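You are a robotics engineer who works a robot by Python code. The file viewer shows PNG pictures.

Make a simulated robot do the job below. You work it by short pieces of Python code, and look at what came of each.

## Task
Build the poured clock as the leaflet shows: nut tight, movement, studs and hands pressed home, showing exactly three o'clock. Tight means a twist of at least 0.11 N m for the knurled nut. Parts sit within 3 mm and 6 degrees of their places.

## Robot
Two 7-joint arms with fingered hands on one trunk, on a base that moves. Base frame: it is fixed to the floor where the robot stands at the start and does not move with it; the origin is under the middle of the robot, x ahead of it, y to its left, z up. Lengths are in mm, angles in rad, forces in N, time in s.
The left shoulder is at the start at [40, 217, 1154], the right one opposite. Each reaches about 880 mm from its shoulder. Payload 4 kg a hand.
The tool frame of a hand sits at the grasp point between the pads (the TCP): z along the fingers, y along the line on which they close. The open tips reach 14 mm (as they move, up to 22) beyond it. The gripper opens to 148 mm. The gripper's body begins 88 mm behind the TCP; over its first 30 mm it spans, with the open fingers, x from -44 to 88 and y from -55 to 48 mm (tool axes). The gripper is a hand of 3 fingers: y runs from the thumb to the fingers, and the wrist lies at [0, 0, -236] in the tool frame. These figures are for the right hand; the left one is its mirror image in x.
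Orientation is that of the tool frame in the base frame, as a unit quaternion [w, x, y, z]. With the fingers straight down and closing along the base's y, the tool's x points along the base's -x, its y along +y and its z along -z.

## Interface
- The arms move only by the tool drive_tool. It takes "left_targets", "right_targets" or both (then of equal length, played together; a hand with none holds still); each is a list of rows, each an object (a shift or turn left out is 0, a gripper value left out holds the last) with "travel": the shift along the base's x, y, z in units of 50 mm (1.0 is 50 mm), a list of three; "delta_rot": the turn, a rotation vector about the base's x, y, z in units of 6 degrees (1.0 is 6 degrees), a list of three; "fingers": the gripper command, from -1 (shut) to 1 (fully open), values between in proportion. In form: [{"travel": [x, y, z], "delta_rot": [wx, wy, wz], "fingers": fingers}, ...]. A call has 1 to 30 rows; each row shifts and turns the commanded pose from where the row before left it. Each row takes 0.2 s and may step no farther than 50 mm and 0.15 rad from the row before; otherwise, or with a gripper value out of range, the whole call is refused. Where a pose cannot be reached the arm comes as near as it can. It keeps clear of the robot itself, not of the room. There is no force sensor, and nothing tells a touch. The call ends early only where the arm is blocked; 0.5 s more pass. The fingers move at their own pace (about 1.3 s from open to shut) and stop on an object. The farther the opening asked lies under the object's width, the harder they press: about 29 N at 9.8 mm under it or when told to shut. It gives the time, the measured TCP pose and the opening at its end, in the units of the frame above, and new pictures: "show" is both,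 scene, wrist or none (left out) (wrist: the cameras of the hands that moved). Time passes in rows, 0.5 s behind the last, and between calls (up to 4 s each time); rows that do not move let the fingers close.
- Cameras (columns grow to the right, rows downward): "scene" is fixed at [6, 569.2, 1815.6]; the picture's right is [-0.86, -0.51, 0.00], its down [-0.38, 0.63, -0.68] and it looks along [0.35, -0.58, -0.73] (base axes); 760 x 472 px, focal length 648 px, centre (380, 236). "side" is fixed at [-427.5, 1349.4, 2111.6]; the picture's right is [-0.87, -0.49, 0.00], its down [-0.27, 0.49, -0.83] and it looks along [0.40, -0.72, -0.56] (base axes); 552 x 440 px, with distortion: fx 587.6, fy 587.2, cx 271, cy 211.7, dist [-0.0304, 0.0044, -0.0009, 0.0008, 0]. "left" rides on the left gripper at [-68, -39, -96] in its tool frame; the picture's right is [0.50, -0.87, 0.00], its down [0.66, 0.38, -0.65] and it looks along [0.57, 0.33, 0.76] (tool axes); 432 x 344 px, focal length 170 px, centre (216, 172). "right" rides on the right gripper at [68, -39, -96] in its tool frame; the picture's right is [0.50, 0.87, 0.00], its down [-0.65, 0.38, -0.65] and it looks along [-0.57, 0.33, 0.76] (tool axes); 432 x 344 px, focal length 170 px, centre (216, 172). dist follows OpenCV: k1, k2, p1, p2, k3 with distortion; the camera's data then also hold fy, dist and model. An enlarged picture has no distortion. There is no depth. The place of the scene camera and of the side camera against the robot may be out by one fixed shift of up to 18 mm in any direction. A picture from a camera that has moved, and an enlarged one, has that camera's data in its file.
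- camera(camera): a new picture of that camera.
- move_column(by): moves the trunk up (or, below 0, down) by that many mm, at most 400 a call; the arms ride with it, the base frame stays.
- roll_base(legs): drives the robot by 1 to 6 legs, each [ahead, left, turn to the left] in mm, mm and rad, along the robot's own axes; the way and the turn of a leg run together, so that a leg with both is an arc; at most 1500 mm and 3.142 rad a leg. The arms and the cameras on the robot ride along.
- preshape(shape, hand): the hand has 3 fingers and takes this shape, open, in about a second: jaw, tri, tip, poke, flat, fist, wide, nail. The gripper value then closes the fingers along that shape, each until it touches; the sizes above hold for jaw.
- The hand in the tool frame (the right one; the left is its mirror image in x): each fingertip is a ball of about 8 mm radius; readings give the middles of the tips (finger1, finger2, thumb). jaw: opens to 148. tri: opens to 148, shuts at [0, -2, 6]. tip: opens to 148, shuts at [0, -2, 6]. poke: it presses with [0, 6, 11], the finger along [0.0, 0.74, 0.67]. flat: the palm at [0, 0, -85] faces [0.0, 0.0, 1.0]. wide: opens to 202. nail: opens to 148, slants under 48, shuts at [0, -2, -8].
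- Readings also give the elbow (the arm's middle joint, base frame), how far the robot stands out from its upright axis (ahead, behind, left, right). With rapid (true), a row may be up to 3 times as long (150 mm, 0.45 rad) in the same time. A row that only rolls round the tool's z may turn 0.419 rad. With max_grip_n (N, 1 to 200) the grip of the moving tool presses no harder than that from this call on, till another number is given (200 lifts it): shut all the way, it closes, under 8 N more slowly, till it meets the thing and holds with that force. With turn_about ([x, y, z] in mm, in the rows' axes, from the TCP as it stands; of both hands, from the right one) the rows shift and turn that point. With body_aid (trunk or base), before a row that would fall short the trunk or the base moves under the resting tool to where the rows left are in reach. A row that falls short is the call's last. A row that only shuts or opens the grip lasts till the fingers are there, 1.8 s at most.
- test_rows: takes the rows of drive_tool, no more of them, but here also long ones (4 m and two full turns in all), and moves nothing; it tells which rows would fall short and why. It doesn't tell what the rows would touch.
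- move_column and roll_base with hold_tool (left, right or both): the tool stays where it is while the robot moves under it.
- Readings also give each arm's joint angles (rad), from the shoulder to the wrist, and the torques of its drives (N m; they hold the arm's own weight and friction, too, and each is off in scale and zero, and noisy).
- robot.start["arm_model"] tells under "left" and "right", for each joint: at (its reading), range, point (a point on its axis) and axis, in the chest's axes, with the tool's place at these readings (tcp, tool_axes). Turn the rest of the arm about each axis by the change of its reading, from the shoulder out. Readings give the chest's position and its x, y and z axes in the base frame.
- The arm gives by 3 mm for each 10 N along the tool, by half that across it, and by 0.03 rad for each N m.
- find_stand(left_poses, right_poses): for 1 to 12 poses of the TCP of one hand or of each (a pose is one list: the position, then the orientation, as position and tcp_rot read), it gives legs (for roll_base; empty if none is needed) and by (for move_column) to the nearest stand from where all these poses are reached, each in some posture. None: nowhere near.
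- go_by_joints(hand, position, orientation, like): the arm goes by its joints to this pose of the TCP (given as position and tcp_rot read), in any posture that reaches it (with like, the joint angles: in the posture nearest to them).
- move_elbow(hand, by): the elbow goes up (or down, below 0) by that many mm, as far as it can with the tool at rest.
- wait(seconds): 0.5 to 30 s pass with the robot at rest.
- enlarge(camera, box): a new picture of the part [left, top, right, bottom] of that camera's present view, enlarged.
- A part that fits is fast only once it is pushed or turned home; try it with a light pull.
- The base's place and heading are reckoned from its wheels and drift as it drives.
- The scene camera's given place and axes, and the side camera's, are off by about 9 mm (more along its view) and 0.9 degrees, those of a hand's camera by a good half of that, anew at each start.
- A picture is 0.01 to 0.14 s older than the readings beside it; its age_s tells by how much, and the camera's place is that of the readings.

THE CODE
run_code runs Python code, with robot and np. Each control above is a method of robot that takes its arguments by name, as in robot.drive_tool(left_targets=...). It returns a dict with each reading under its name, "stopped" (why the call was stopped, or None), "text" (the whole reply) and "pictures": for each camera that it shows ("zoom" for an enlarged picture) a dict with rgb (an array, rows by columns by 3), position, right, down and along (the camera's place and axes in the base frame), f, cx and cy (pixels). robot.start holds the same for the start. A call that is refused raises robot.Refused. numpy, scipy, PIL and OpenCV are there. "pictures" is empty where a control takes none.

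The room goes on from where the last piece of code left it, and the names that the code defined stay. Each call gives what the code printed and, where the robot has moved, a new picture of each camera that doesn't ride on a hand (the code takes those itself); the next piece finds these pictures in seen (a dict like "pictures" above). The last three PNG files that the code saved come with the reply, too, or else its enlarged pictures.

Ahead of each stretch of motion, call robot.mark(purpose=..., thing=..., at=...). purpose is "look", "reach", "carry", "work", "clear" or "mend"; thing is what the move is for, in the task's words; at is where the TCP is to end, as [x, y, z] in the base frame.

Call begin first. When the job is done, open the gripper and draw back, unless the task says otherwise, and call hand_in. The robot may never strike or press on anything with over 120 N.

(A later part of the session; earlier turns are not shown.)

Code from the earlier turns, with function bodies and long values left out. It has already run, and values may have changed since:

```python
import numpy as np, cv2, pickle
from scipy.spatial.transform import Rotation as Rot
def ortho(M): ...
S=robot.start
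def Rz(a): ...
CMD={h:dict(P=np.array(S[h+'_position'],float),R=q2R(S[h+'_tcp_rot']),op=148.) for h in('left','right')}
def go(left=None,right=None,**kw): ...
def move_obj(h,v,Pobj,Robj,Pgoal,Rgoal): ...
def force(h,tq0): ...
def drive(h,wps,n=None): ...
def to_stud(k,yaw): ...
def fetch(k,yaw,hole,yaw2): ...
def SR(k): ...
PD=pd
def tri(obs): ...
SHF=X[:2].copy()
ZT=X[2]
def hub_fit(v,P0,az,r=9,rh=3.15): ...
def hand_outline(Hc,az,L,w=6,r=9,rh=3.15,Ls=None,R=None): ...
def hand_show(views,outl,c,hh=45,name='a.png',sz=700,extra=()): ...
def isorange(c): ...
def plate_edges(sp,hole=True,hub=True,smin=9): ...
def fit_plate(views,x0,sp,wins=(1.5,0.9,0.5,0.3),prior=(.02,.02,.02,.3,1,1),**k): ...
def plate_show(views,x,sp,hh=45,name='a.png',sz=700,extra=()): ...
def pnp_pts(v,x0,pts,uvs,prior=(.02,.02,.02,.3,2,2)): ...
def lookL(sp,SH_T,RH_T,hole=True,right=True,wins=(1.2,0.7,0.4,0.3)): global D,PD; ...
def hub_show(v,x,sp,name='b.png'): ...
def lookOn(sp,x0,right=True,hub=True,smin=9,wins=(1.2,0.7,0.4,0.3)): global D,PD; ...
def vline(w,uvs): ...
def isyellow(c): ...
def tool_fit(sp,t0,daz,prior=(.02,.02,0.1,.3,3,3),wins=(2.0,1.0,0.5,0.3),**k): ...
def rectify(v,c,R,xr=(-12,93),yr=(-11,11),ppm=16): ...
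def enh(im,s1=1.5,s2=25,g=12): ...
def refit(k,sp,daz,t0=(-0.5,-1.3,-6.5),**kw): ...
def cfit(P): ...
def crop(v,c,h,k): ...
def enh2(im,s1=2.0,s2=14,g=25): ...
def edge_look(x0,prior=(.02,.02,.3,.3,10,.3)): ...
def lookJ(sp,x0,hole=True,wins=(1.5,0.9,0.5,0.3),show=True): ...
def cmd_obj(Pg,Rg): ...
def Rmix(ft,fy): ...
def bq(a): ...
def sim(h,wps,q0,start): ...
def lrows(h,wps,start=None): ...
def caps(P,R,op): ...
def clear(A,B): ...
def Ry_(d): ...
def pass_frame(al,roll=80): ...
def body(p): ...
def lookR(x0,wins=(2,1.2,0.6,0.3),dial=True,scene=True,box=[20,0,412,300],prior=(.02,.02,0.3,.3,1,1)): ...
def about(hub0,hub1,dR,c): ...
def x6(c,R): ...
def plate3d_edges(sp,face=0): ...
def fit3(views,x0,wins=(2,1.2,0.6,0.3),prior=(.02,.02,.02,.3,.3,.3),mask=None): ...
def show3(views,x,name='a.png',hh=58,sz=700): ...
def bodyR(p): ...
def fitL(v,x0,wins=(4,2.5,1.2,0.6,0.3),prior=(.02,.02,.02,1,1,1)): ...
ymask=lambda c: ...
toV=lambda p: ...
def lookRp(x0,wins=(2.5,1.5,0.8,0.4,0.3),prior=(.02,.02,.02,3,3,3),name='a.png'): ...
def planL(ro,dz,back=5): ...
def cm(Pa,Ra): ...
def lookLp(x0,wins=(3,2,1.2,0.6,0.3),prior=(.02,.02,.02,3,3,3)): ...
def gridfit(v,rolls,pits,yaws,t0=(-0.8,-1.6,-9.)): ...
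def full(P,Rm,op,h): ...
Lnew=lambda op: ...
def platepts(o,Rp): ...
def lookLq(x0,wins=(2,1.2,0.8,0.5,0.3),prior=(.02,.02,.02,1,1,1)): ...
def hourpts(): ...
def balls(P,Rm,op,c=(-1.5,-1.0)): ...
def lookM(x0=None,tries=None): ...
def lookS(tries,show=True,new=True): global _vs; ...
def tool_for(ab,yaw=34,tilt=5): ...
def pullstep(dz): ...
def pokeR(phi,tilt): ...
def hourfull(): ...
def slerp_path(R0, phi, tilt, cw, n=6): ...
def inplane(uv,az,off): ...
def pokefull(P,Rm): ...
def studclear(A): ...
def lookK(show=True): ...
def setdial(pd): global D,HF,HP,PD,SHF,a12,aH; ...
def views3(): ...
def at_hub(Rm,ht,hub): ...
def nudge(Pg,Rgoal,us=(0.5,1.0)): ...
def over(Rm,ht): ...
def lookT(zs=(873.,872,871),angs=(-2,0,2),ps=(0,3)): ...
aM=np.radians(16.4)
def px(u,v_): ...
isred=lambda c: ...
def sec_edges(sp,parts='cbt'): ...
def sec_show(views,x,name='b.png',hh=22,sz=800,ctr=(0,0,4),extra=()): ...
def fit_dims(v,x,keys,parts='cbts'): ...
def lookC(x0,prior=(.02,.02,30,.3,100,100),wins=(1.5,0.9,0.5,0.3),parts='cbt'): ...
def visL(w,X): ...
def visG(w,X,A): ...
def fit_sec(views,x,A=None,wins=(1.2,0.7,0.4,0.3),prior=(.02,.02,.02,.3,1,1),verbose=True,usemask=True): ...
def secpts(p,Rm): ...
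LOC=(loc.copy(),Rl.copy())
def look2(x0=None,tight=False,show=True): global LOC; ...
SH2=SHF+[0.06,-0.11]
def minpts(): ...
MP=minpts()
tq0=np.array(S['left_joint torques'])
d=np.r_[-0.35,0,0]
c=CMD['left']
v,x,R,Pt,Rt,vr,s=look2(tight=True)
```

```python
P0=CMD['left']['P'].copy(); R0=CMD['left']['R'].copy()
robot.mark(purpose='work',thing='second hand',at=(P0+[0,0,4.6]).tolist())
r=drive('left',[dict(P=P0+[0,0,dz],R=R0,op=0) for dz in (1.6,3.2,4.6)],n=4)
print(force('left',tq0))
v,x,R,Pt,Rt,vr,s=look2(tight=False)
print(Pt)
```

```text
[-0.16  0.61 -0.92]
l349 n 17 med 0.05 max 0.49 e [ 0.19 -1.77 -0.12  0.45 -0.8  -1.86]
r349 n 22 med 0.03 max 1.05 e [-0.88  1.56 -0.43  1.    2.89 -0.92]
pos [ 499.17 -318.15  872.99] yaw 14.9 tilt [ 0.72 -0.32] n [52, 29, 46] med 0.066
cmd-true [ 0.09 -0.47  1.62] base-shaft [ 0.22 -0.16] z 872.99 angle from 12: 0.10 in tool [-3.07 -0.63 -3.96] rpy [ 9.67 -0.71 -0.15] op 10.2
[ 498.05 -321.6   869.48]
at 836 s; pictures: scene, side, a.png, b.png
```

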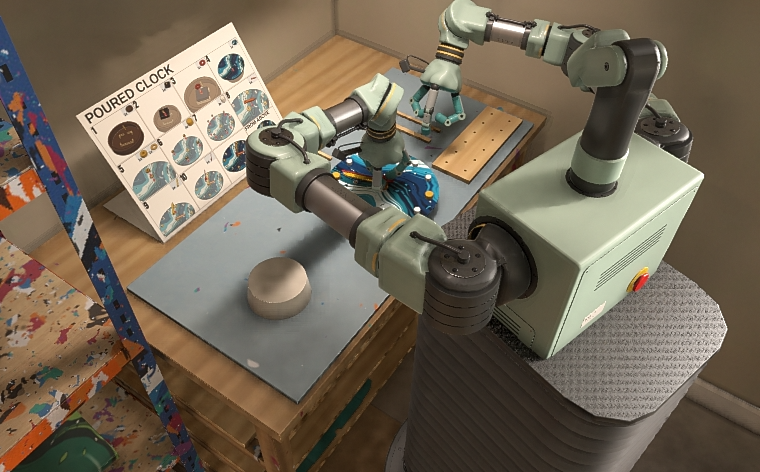

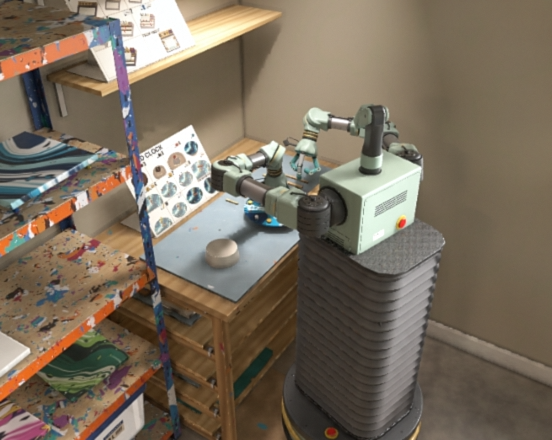

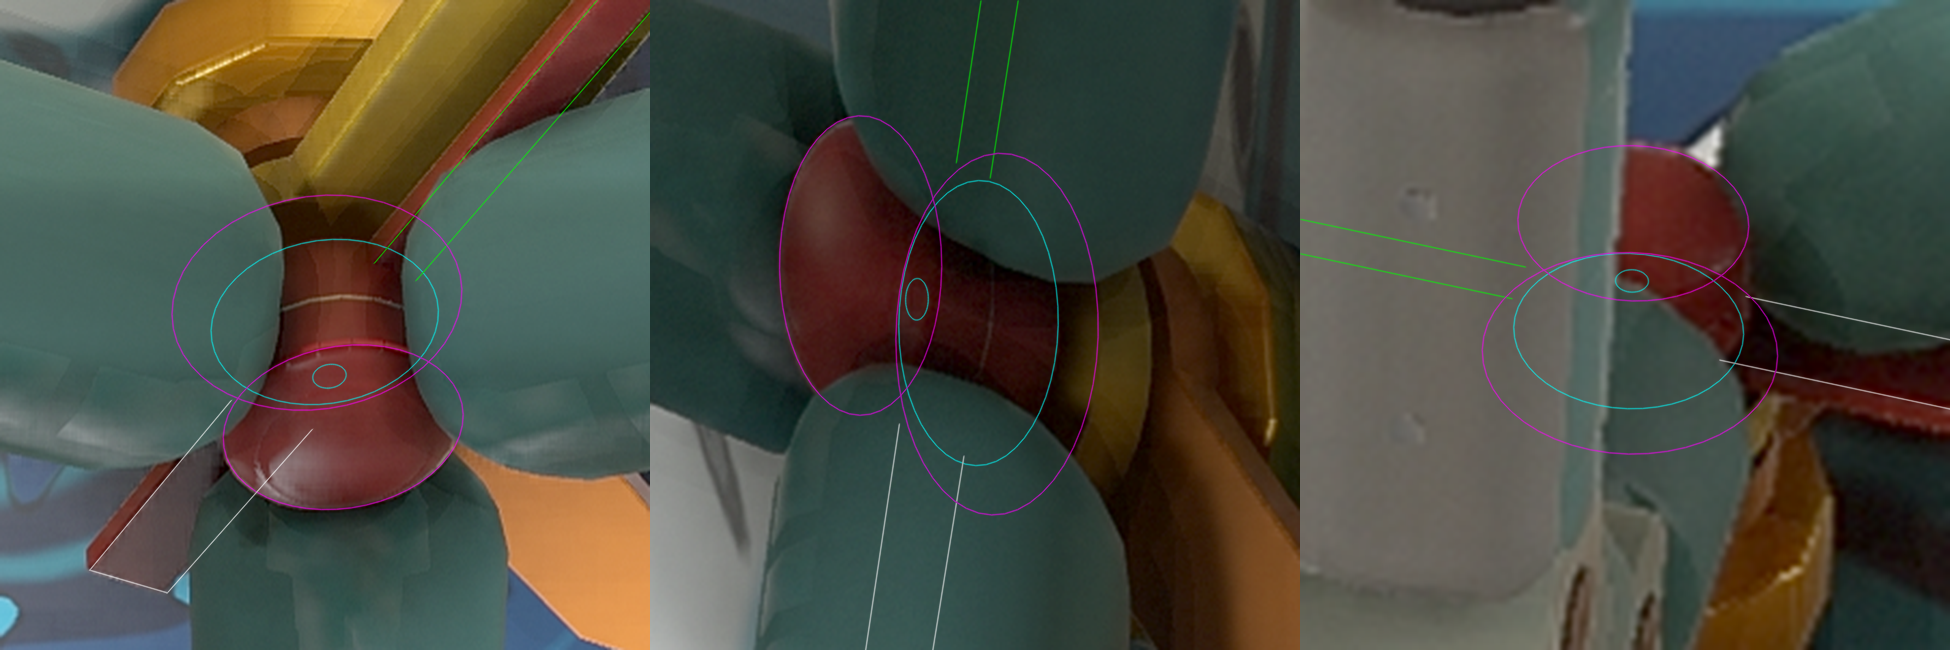

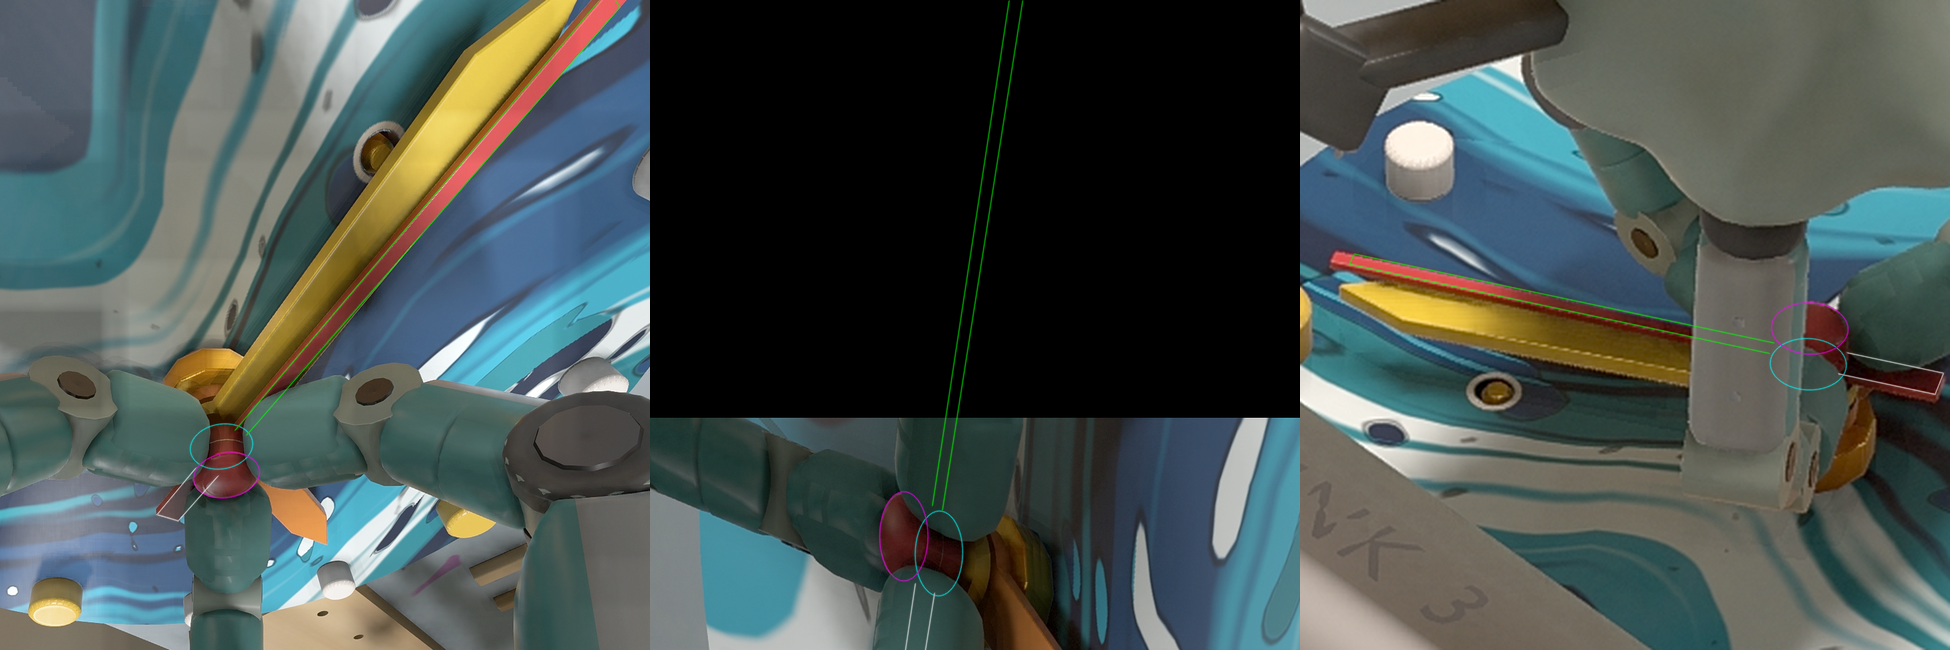

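```python
robot.mark(purpose='work',thing='second hand',at=(P0+[0,0,5.8]).tolist())
r=drive('left',[dict(P=P0+[0,0,5.8],R=R0,op=0)],n=4)
print(force('left',tq0))
v,x,R,Pt,Rt,vr,s=look2(tight=False)
print(Pt)
```

```text
[-0.57 -0.2   1.04]
l350 n 16 med 0.12 max 0.87 e [ 0.67 -1.77 -1.01 -0.73 -0.64 -1.85]
r350 n 23 med 0.03 max 1.04 e [-0.96  1.5  -0.36  1.08  2.29 -1.18]
pos [ 499.15 -318.13  876.18] yaw 14.4 tilt [-1.51 -0.87] n [53, 28, 42] med 0.081
cmd-true [-0.07 -0.45 -0.49] base-shaft [ 0.2  -0.14] z 876.18 angle from 12: 0.50 in tool [-3.09 -0.44 -3.86] rpy [ 7.49 -0.53 -0.52] op 10.2
[ 498.21 -321.62  872.79]
at 837 s; pictures: scene, side, a.png, b.png
```

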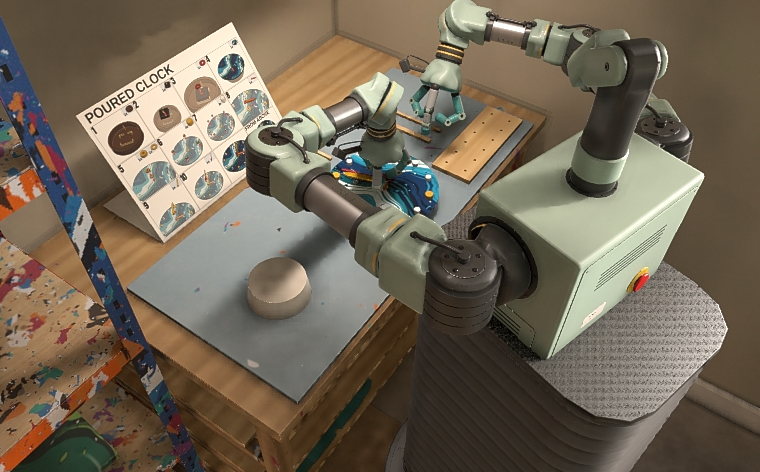

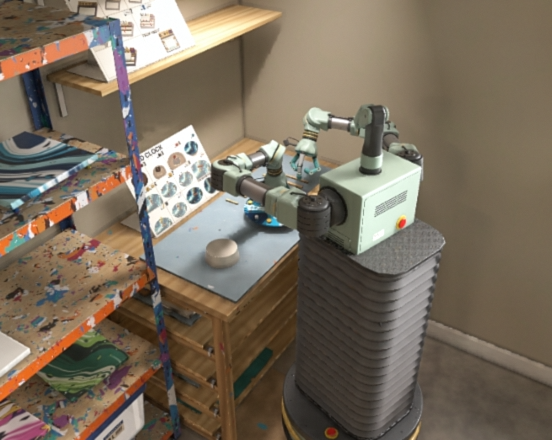

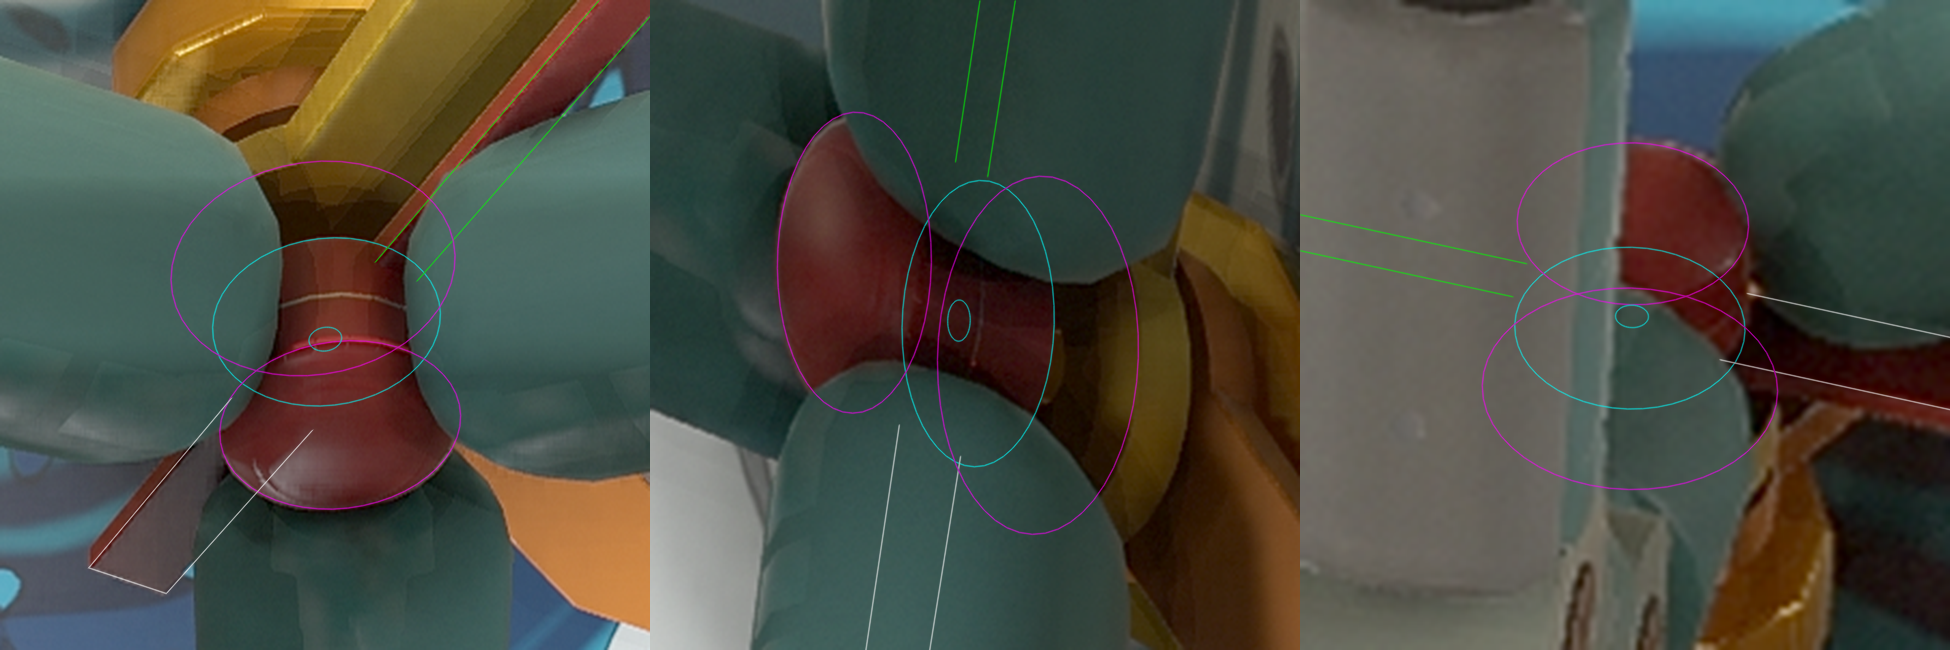

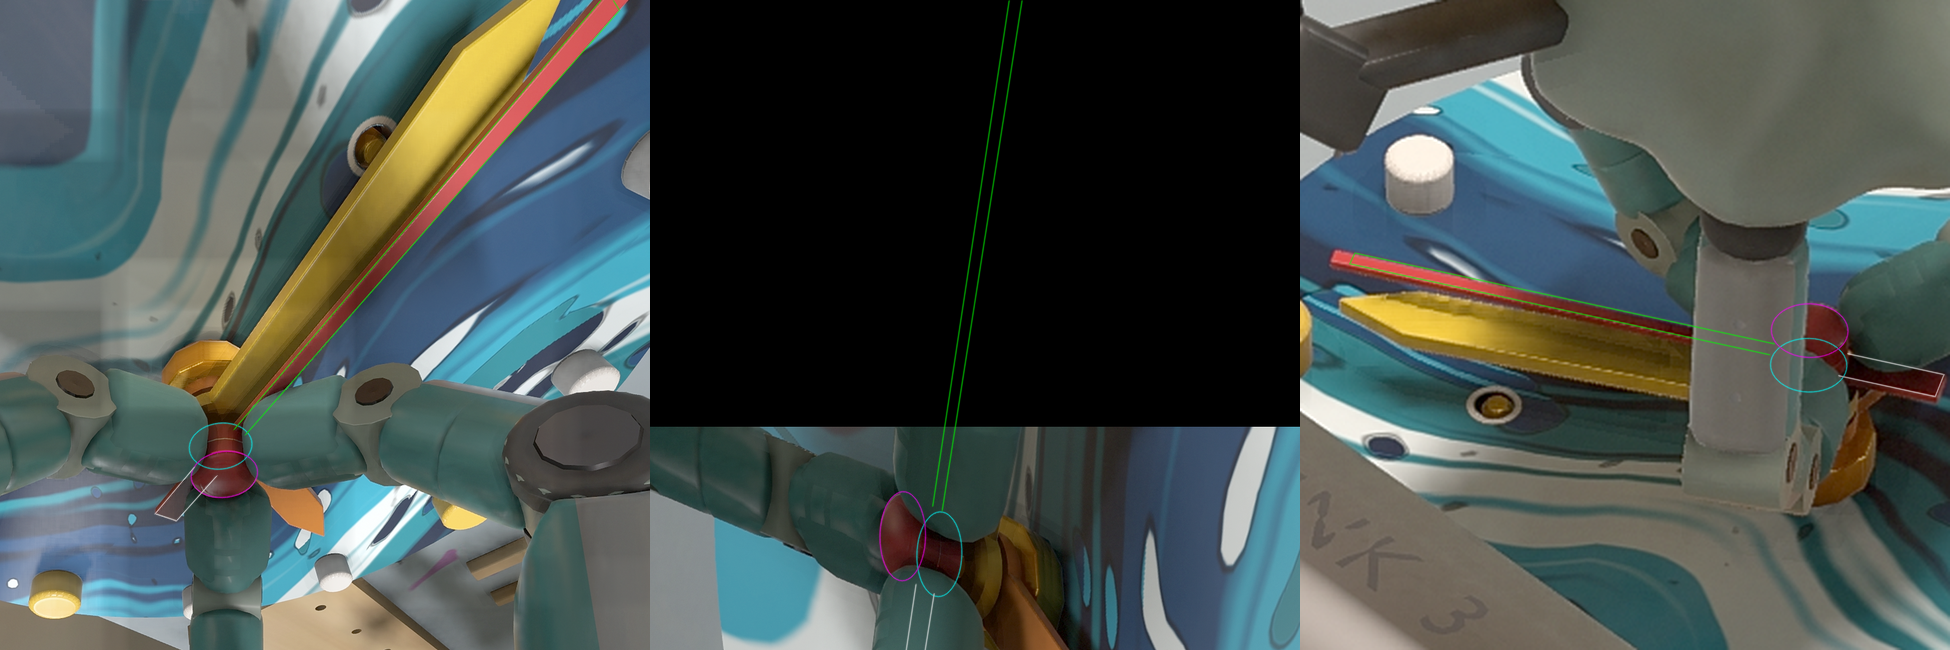

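```python
print(LOC, SH2, SHF, ZT, np.degrees(PD[3]))
```

```text
(array([-3.09, -0.44, -3.86]), array([[-0.45, -0.89,  0.12],
       [-0.9 ,  0.44, -0.05],
       [-0.01, -0.13, -0.99]])) [ 499.01 -318.1 ] [ 498.95 -317.99] 877.3359950004856 14.94543007817272
at 837 s; pictures: none, as the robot has not moved
```

```python
Rg=Rz(PD[3])
c=move_obj('left',v,x[:3],R,np.r_[SHF+[0.1,-0.1],884.5],Rg)
Pn=CMD['left']['P'].copy(); Rn=CMD['left']['R'].copy()
print(c['P']-Pn, np.degrees(Rot.from_matrix(c['R']@Rn.T).as_rotvec()))
robot.mark(purpose='mend',thing='second hand',at=c['P'].tolist())
wps=[dict(P=Pn+[0,0,2.5],R=Rn,op=0),dict(P=(Pn+c['P'])/2+[0,0,1.5],R=ortho((Rn+c['R'])/2),op=0),dict(P=c['P'],R=c['R'],op=0)]
r=drive('left',wps,n=4)
print(force('left',tq0))
v,x,R,Pt,Rt,vr,s=look2(tight=False)
print(Pt)
```

```text
[-0.12  0.12  8.24] [1.5  0.88 0.5 ]
[-1.35  2.33  2.23]
l351 n 14 med 0.10 max 0.45 e [ 0.46 -1.83  0.08 -0.37 -0.2  -1.82]
r351 n 23 med 0.03 max 1.03 e [-0.82  1.69 -0.42  0.61  3.12 -0.56]
pos [ 499.69 -318.01  884.01] yaw 15.4 tilt [-1.85  0.4 ] n [70, 29, 52] med 0.097
cmd-true [-0.4  -0.61  0.24] base-shaft [ 0.74 -0.02] z 884.01 angle from 12: -0.50 in tool [-3.02 -0.79 -4.09] rpy [6.03 0.26 0.08] op 10.2
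[ 498.41 -321.34  880.3 ]
at 838 s; pictures: scene, side, a.png, b.png
```

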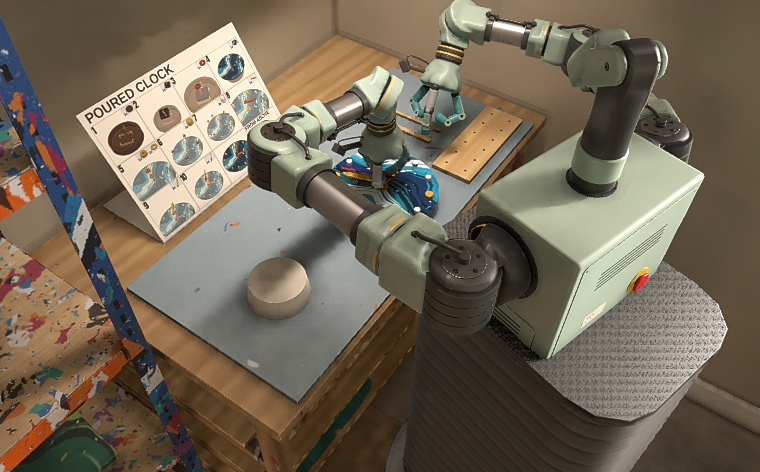

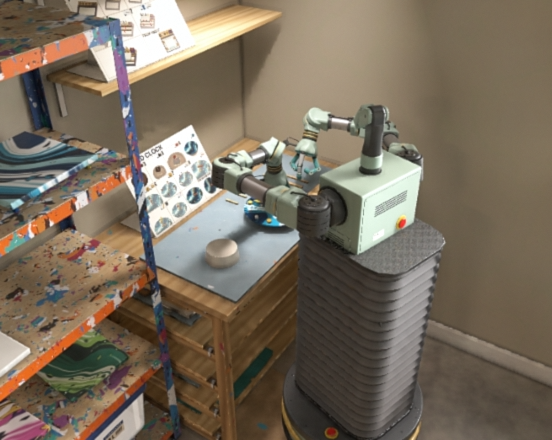

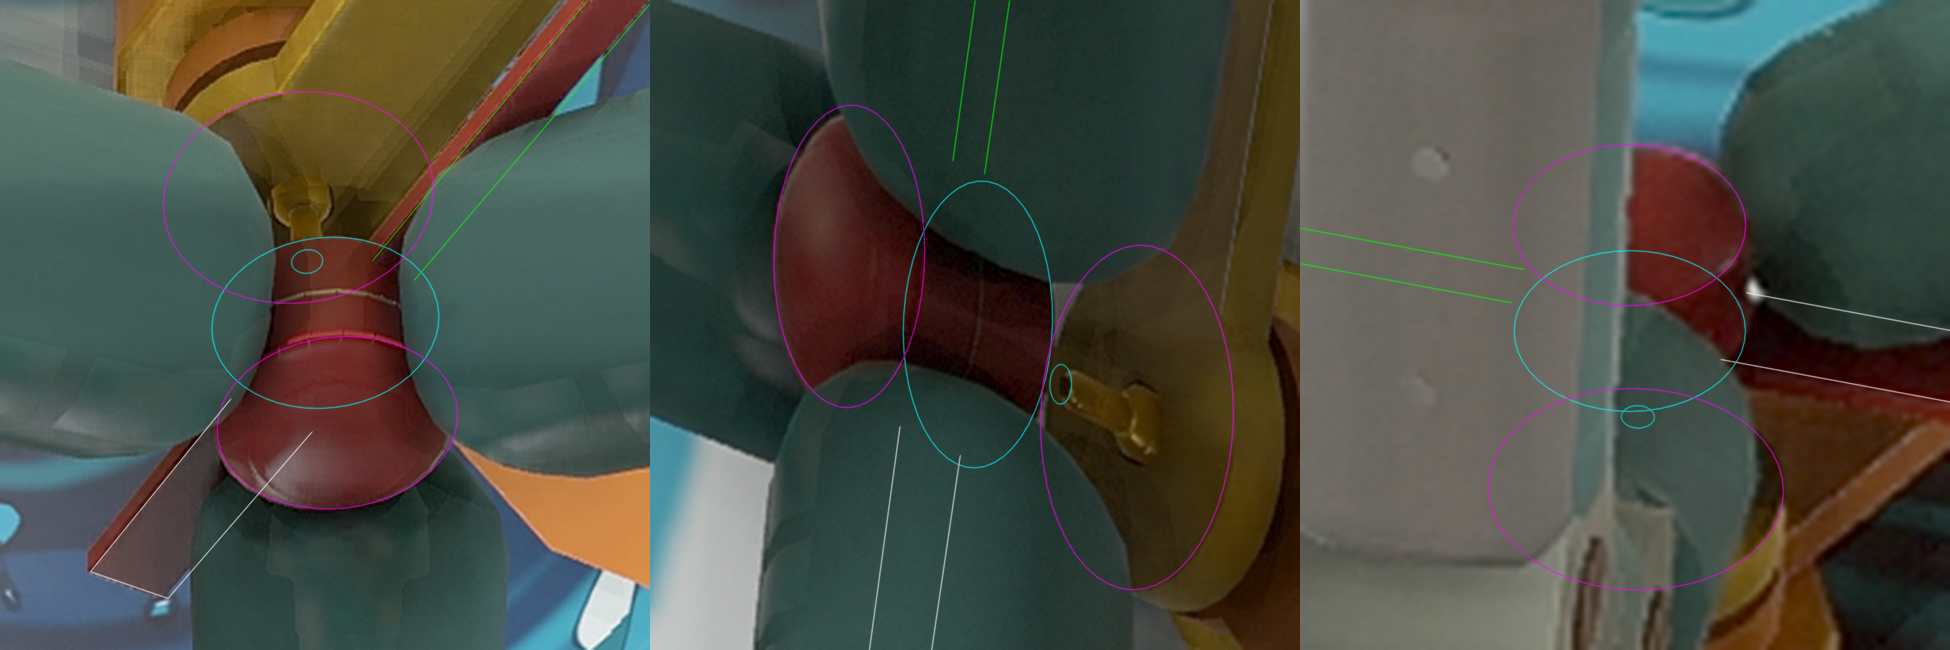

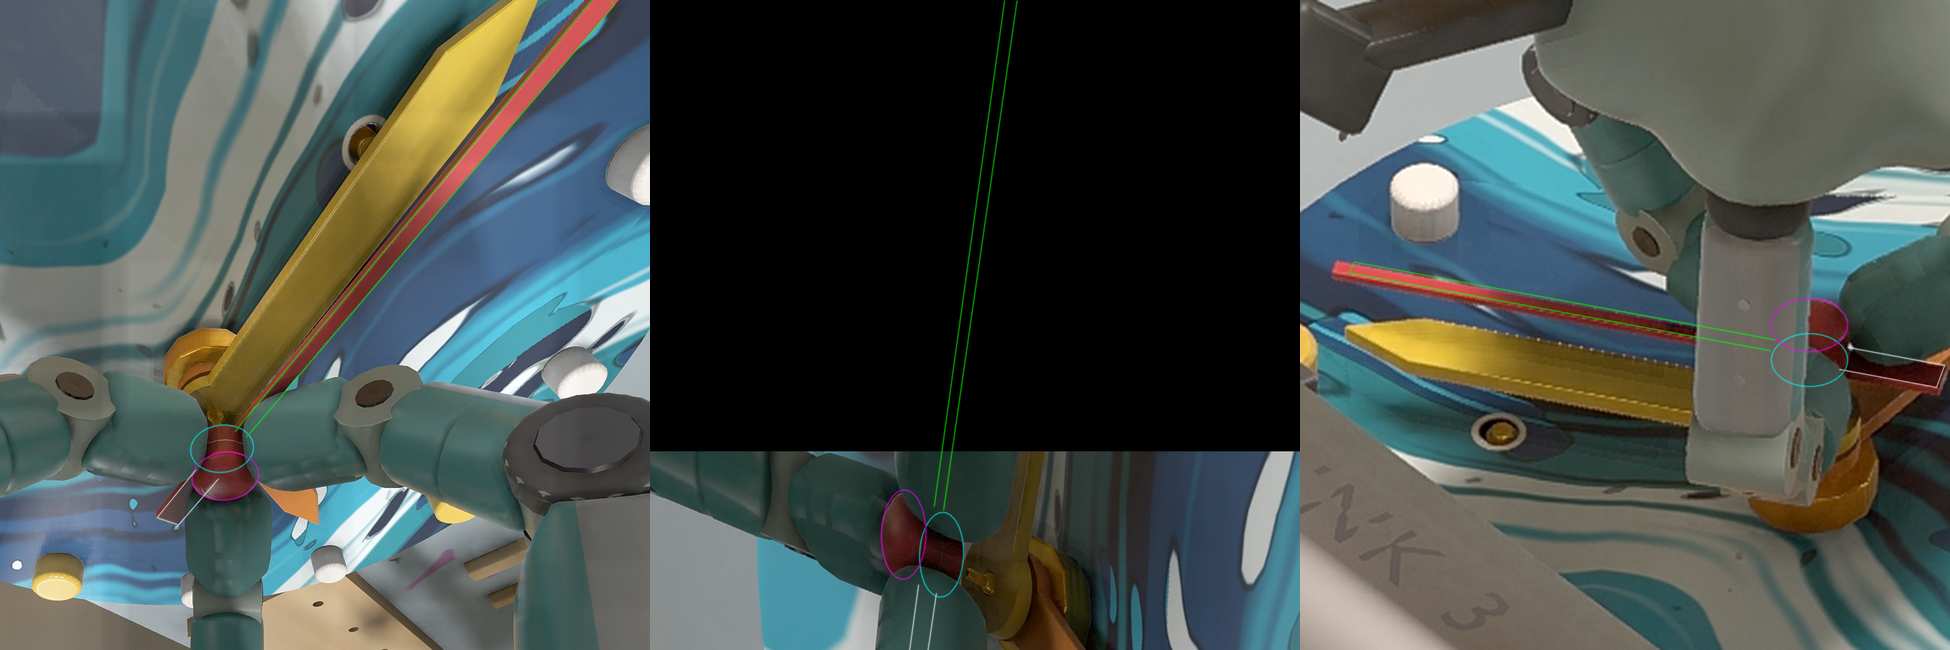

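```python
HOME2=SHF+[0.2,-0.14]
c=move_obj('left',v,x[:3],R,np.r_[HOME2,879.0],Rg)
Pn=CMD['left']['P'].copy(); Rn=CMD['left']['R'].copy()
print(c['P']-Pn, np.degrees(Rot.from_matrix(c['R']@Rn.T).as_rotvec()))
robot.mark(purpose='mend',thing='second hand',at=c['P'].tolist())
wps=[dict(P=(Pn+c['P'])/2,R=ortho((Rn+c['R'])/2),op=0),dict(P=c['P'],R=c['R'],op=0)]
r=drive('left',wps,n=4)
print(force('left',tq0))
v,x,R,Pt,Rt,vr,s=look2(tight=False)
print(Pt)
```

```text
[-0.54  0.01 -5.13] [ 1.85 -0.41 -0.5 ]
[-0.48  0.6   1.88]
l352 n 16 med 0.07 max 0.64 e [ 0.53 -2.07  0.8  -0.18 -0.54 -2.09]
r352 n 23 med 0.03 max 0.98 e [-0.98  1.41 -0.34  1.15  2.12 -1.08]
pos [ 498.94 -318.46  879.77] yaw 15.2 tilt [-0.02 -0.57] n [56, 31, 48] med 0.059
cmd-true [-0.11 -0.3  -0.53] base-shaft [-0.01 -0.47] z 879.77 angle from 12: -0.28 in tool [-3.04 -0.86 -4.07] rpy [ 5.65 -0.26  0.36] op 10.2
[ 497.58 -321.63  875.94]
at 839 s; pictures: scene, side, a.png, b.png
```

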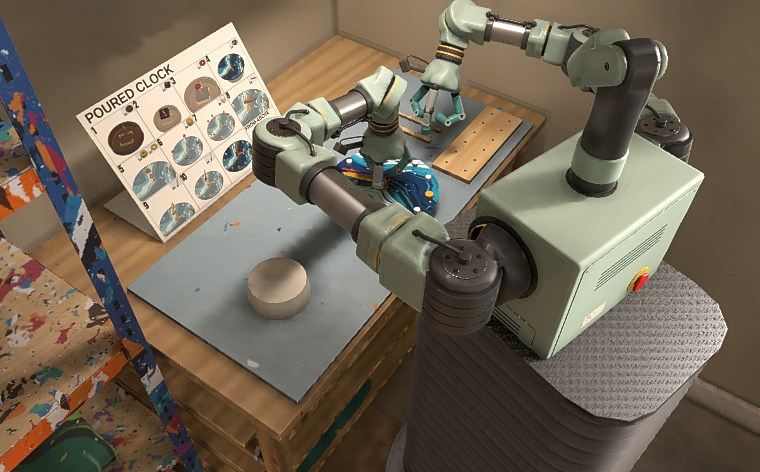

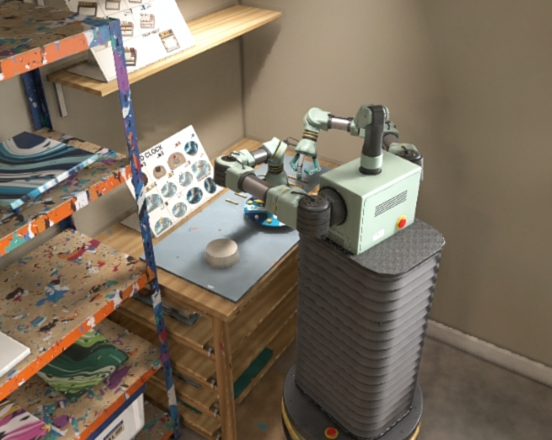

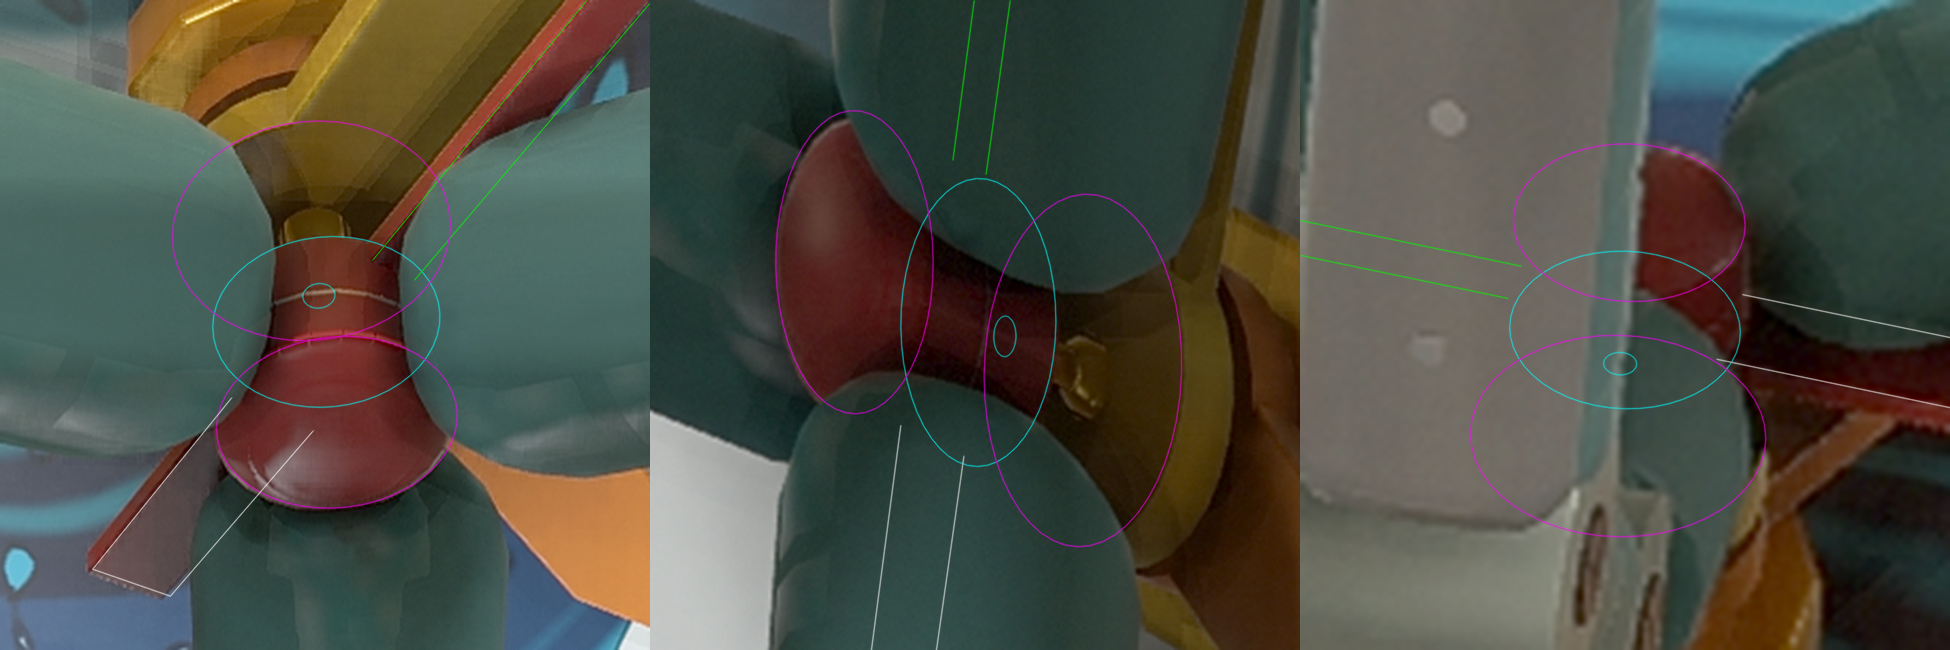

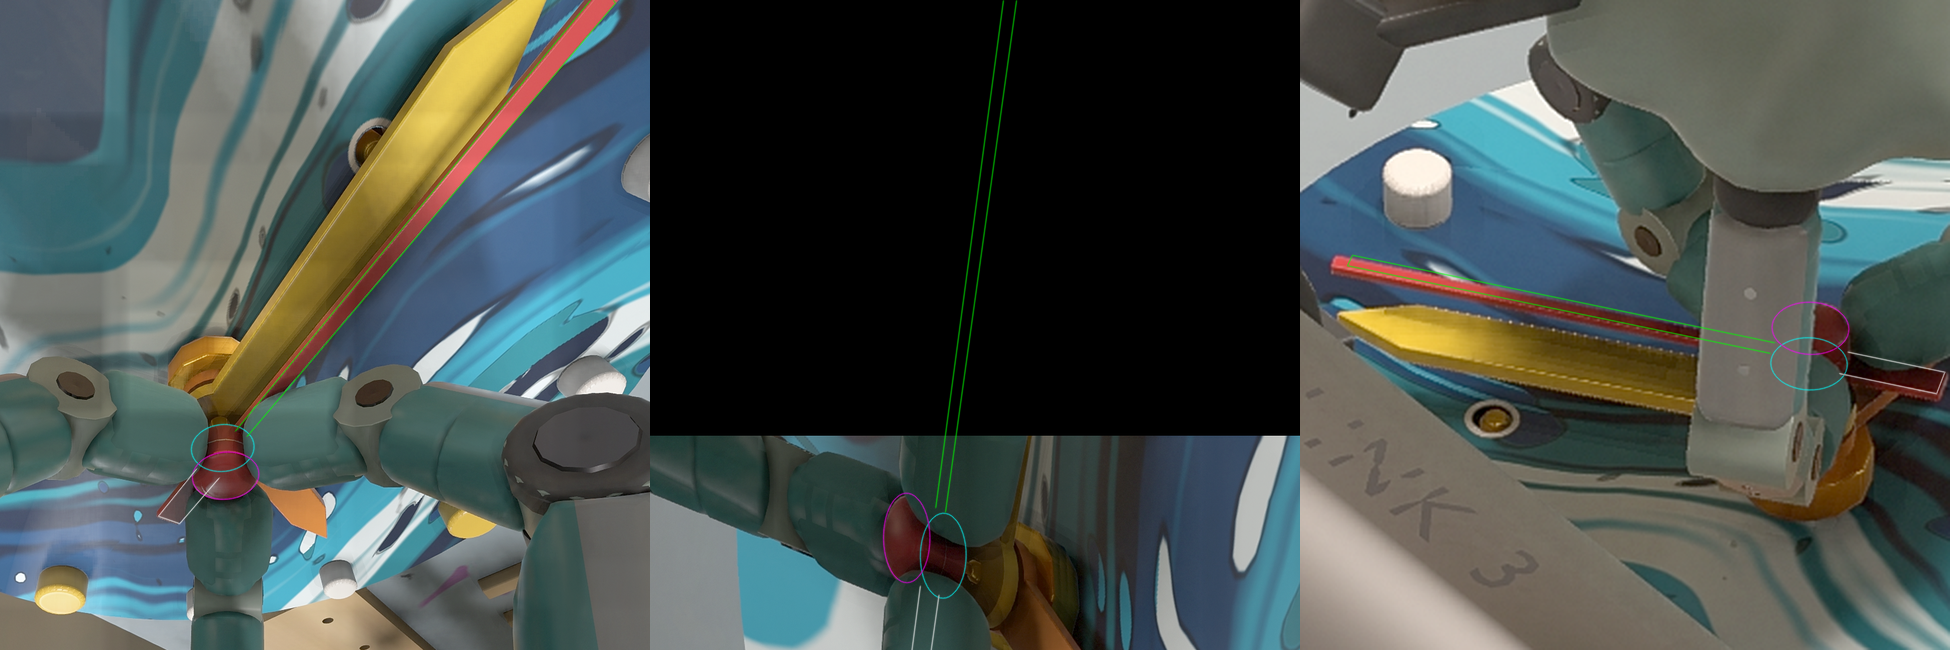

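```python
c=move_obj('left',v,x[:3],R,np.r_[HOME2,874.5],Rg)
Pn=CMD['left']['P'].copy(); Rn=CMD['left']['R'].copy()
print(c['P']-Pn, np.degrees(Rot.from_matrix(c['R']@Rn.T).as_rotvec()))
robot.mark(purpose='mend',thing='second hand',at=c['P'].tolist())
wps=[dict(P=c['P']+[0,0,dz],R=c['R'],op=0) for dz in (3.6,1.8,0)]
r=drive('left',wps,n=4)
print(force('left',tq0))
v,x,R,Pt,Rt,vr,s=look2(tight=False)
print(Pt)
```

```text
[ 0.16  0.33 -5.25] [ 0.02  0.57 -0.28]
[-0.35 -0.26  3.42]
l353 n 15 med 0.09 max 0.51 e [ 0.7  -0.81  0.6  -0.43 -0.94 -2.6 ]
r353 n 23 med 0.03 max 0.99 e [-0.97  1.42 -0.3   1.43  2.07 -1.28]
pos [ 499.05 -317.62  874.09] yaw 15.3 tilt [-0.48  0.51] n [56, 32, 42] med 0.062
cmd-true [-0.31 -1.01 -0.11] base-shaft [0.1  0.37] z 874.09 angle from 12: -0.39 in tool [-2.77 -0.63 -4.07] rpy [5.57 0.42 0.55] op 10.5
[ 497.94 -320.59  870.27]
at 840 s; pictures: scene, side, a.png, b.png
```

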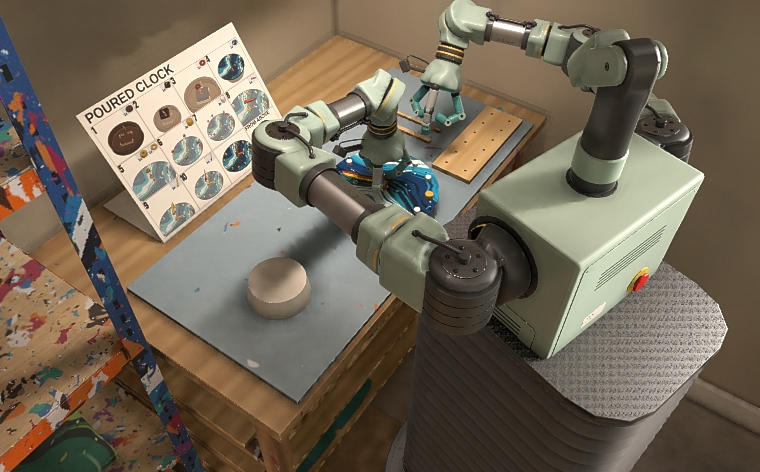

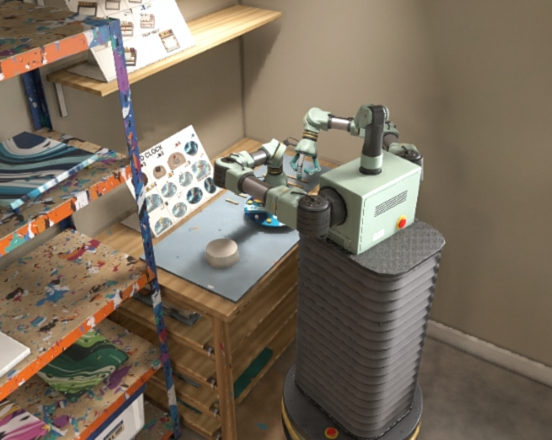

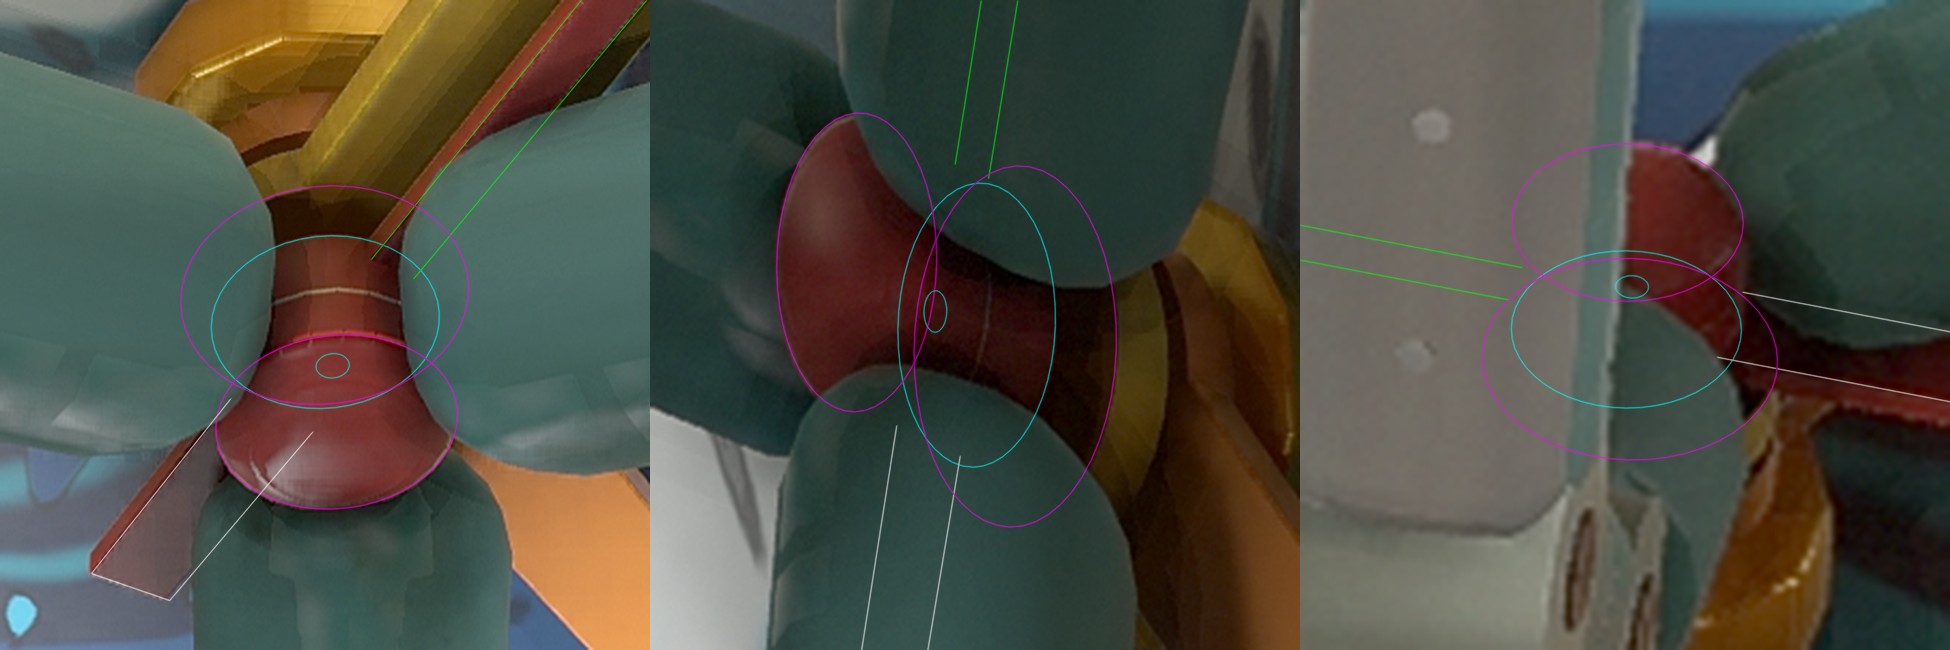

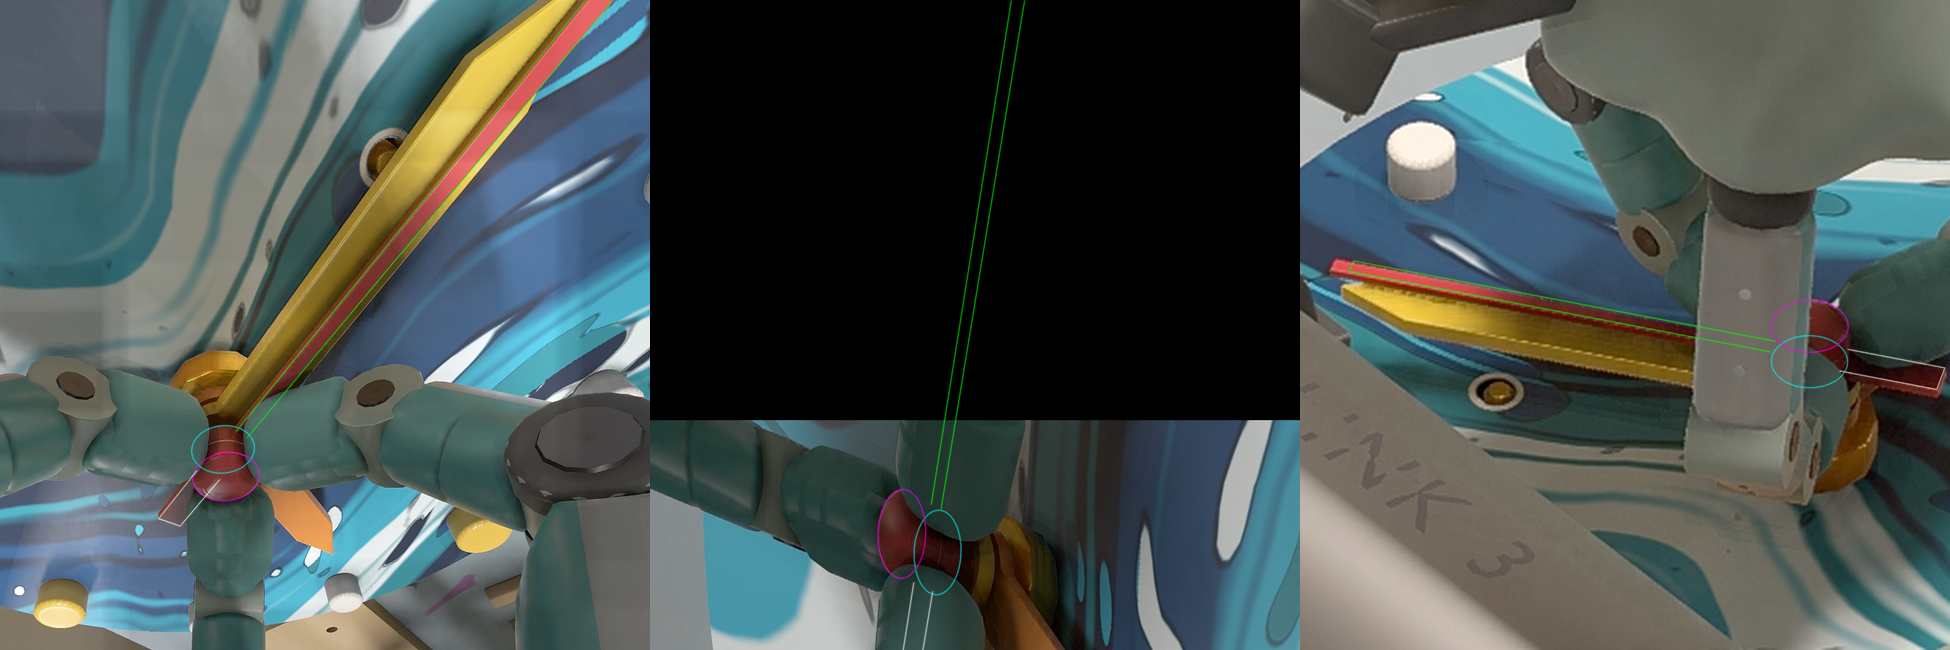

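```python
Pn=CMD['left']['P'].copy(); Rn=CMD['left']['R'].copy()
goal=Pn+[0.05,-0.35,-4.0]
robot.mark(purpose='work',thing='second hand',at=goal.tolist())
wps=[dict(P=Pn+[0.05,-0.35,dz],R=Rn,op=0) for dz in (-0.8,-1.8,-2.9,-4.0)]
r=drive('left',wps,n=4)
print(force('left',tq0))
v,x,R,Pt,Rt,vr,s=look2(tight=False)
print(Pt)
```

```text
[-0.01  3.74  8.6 ]
l354 n 16 med 0.09 max 0.46 e [ 0.8  -2.    0.4  -0.88  0.36 -2.12]
r354 n 22 med 0.04 max 1.00 e [-0.8   1.55 -0.24  0.72  2.52 -1.1 ]
pos [ 499.4  -318.07  872.97] yaw 18.7 tilt [ 0.71 -2.95] n [50, 32, 36] med 0.053
cmd-true [ 0.12 -0.79 -2.37] base-shaft [ 0.46 -0.08] z 872.97 angle from 12: -3.72 in tool [-2.98 -1.36 -4.69] rpy [ 5.63 -3.57  3.44] op 11.8
[ 497.56 -321.16  868.52]
at 841 s; pictures: scene, side, a.png, b.png
```

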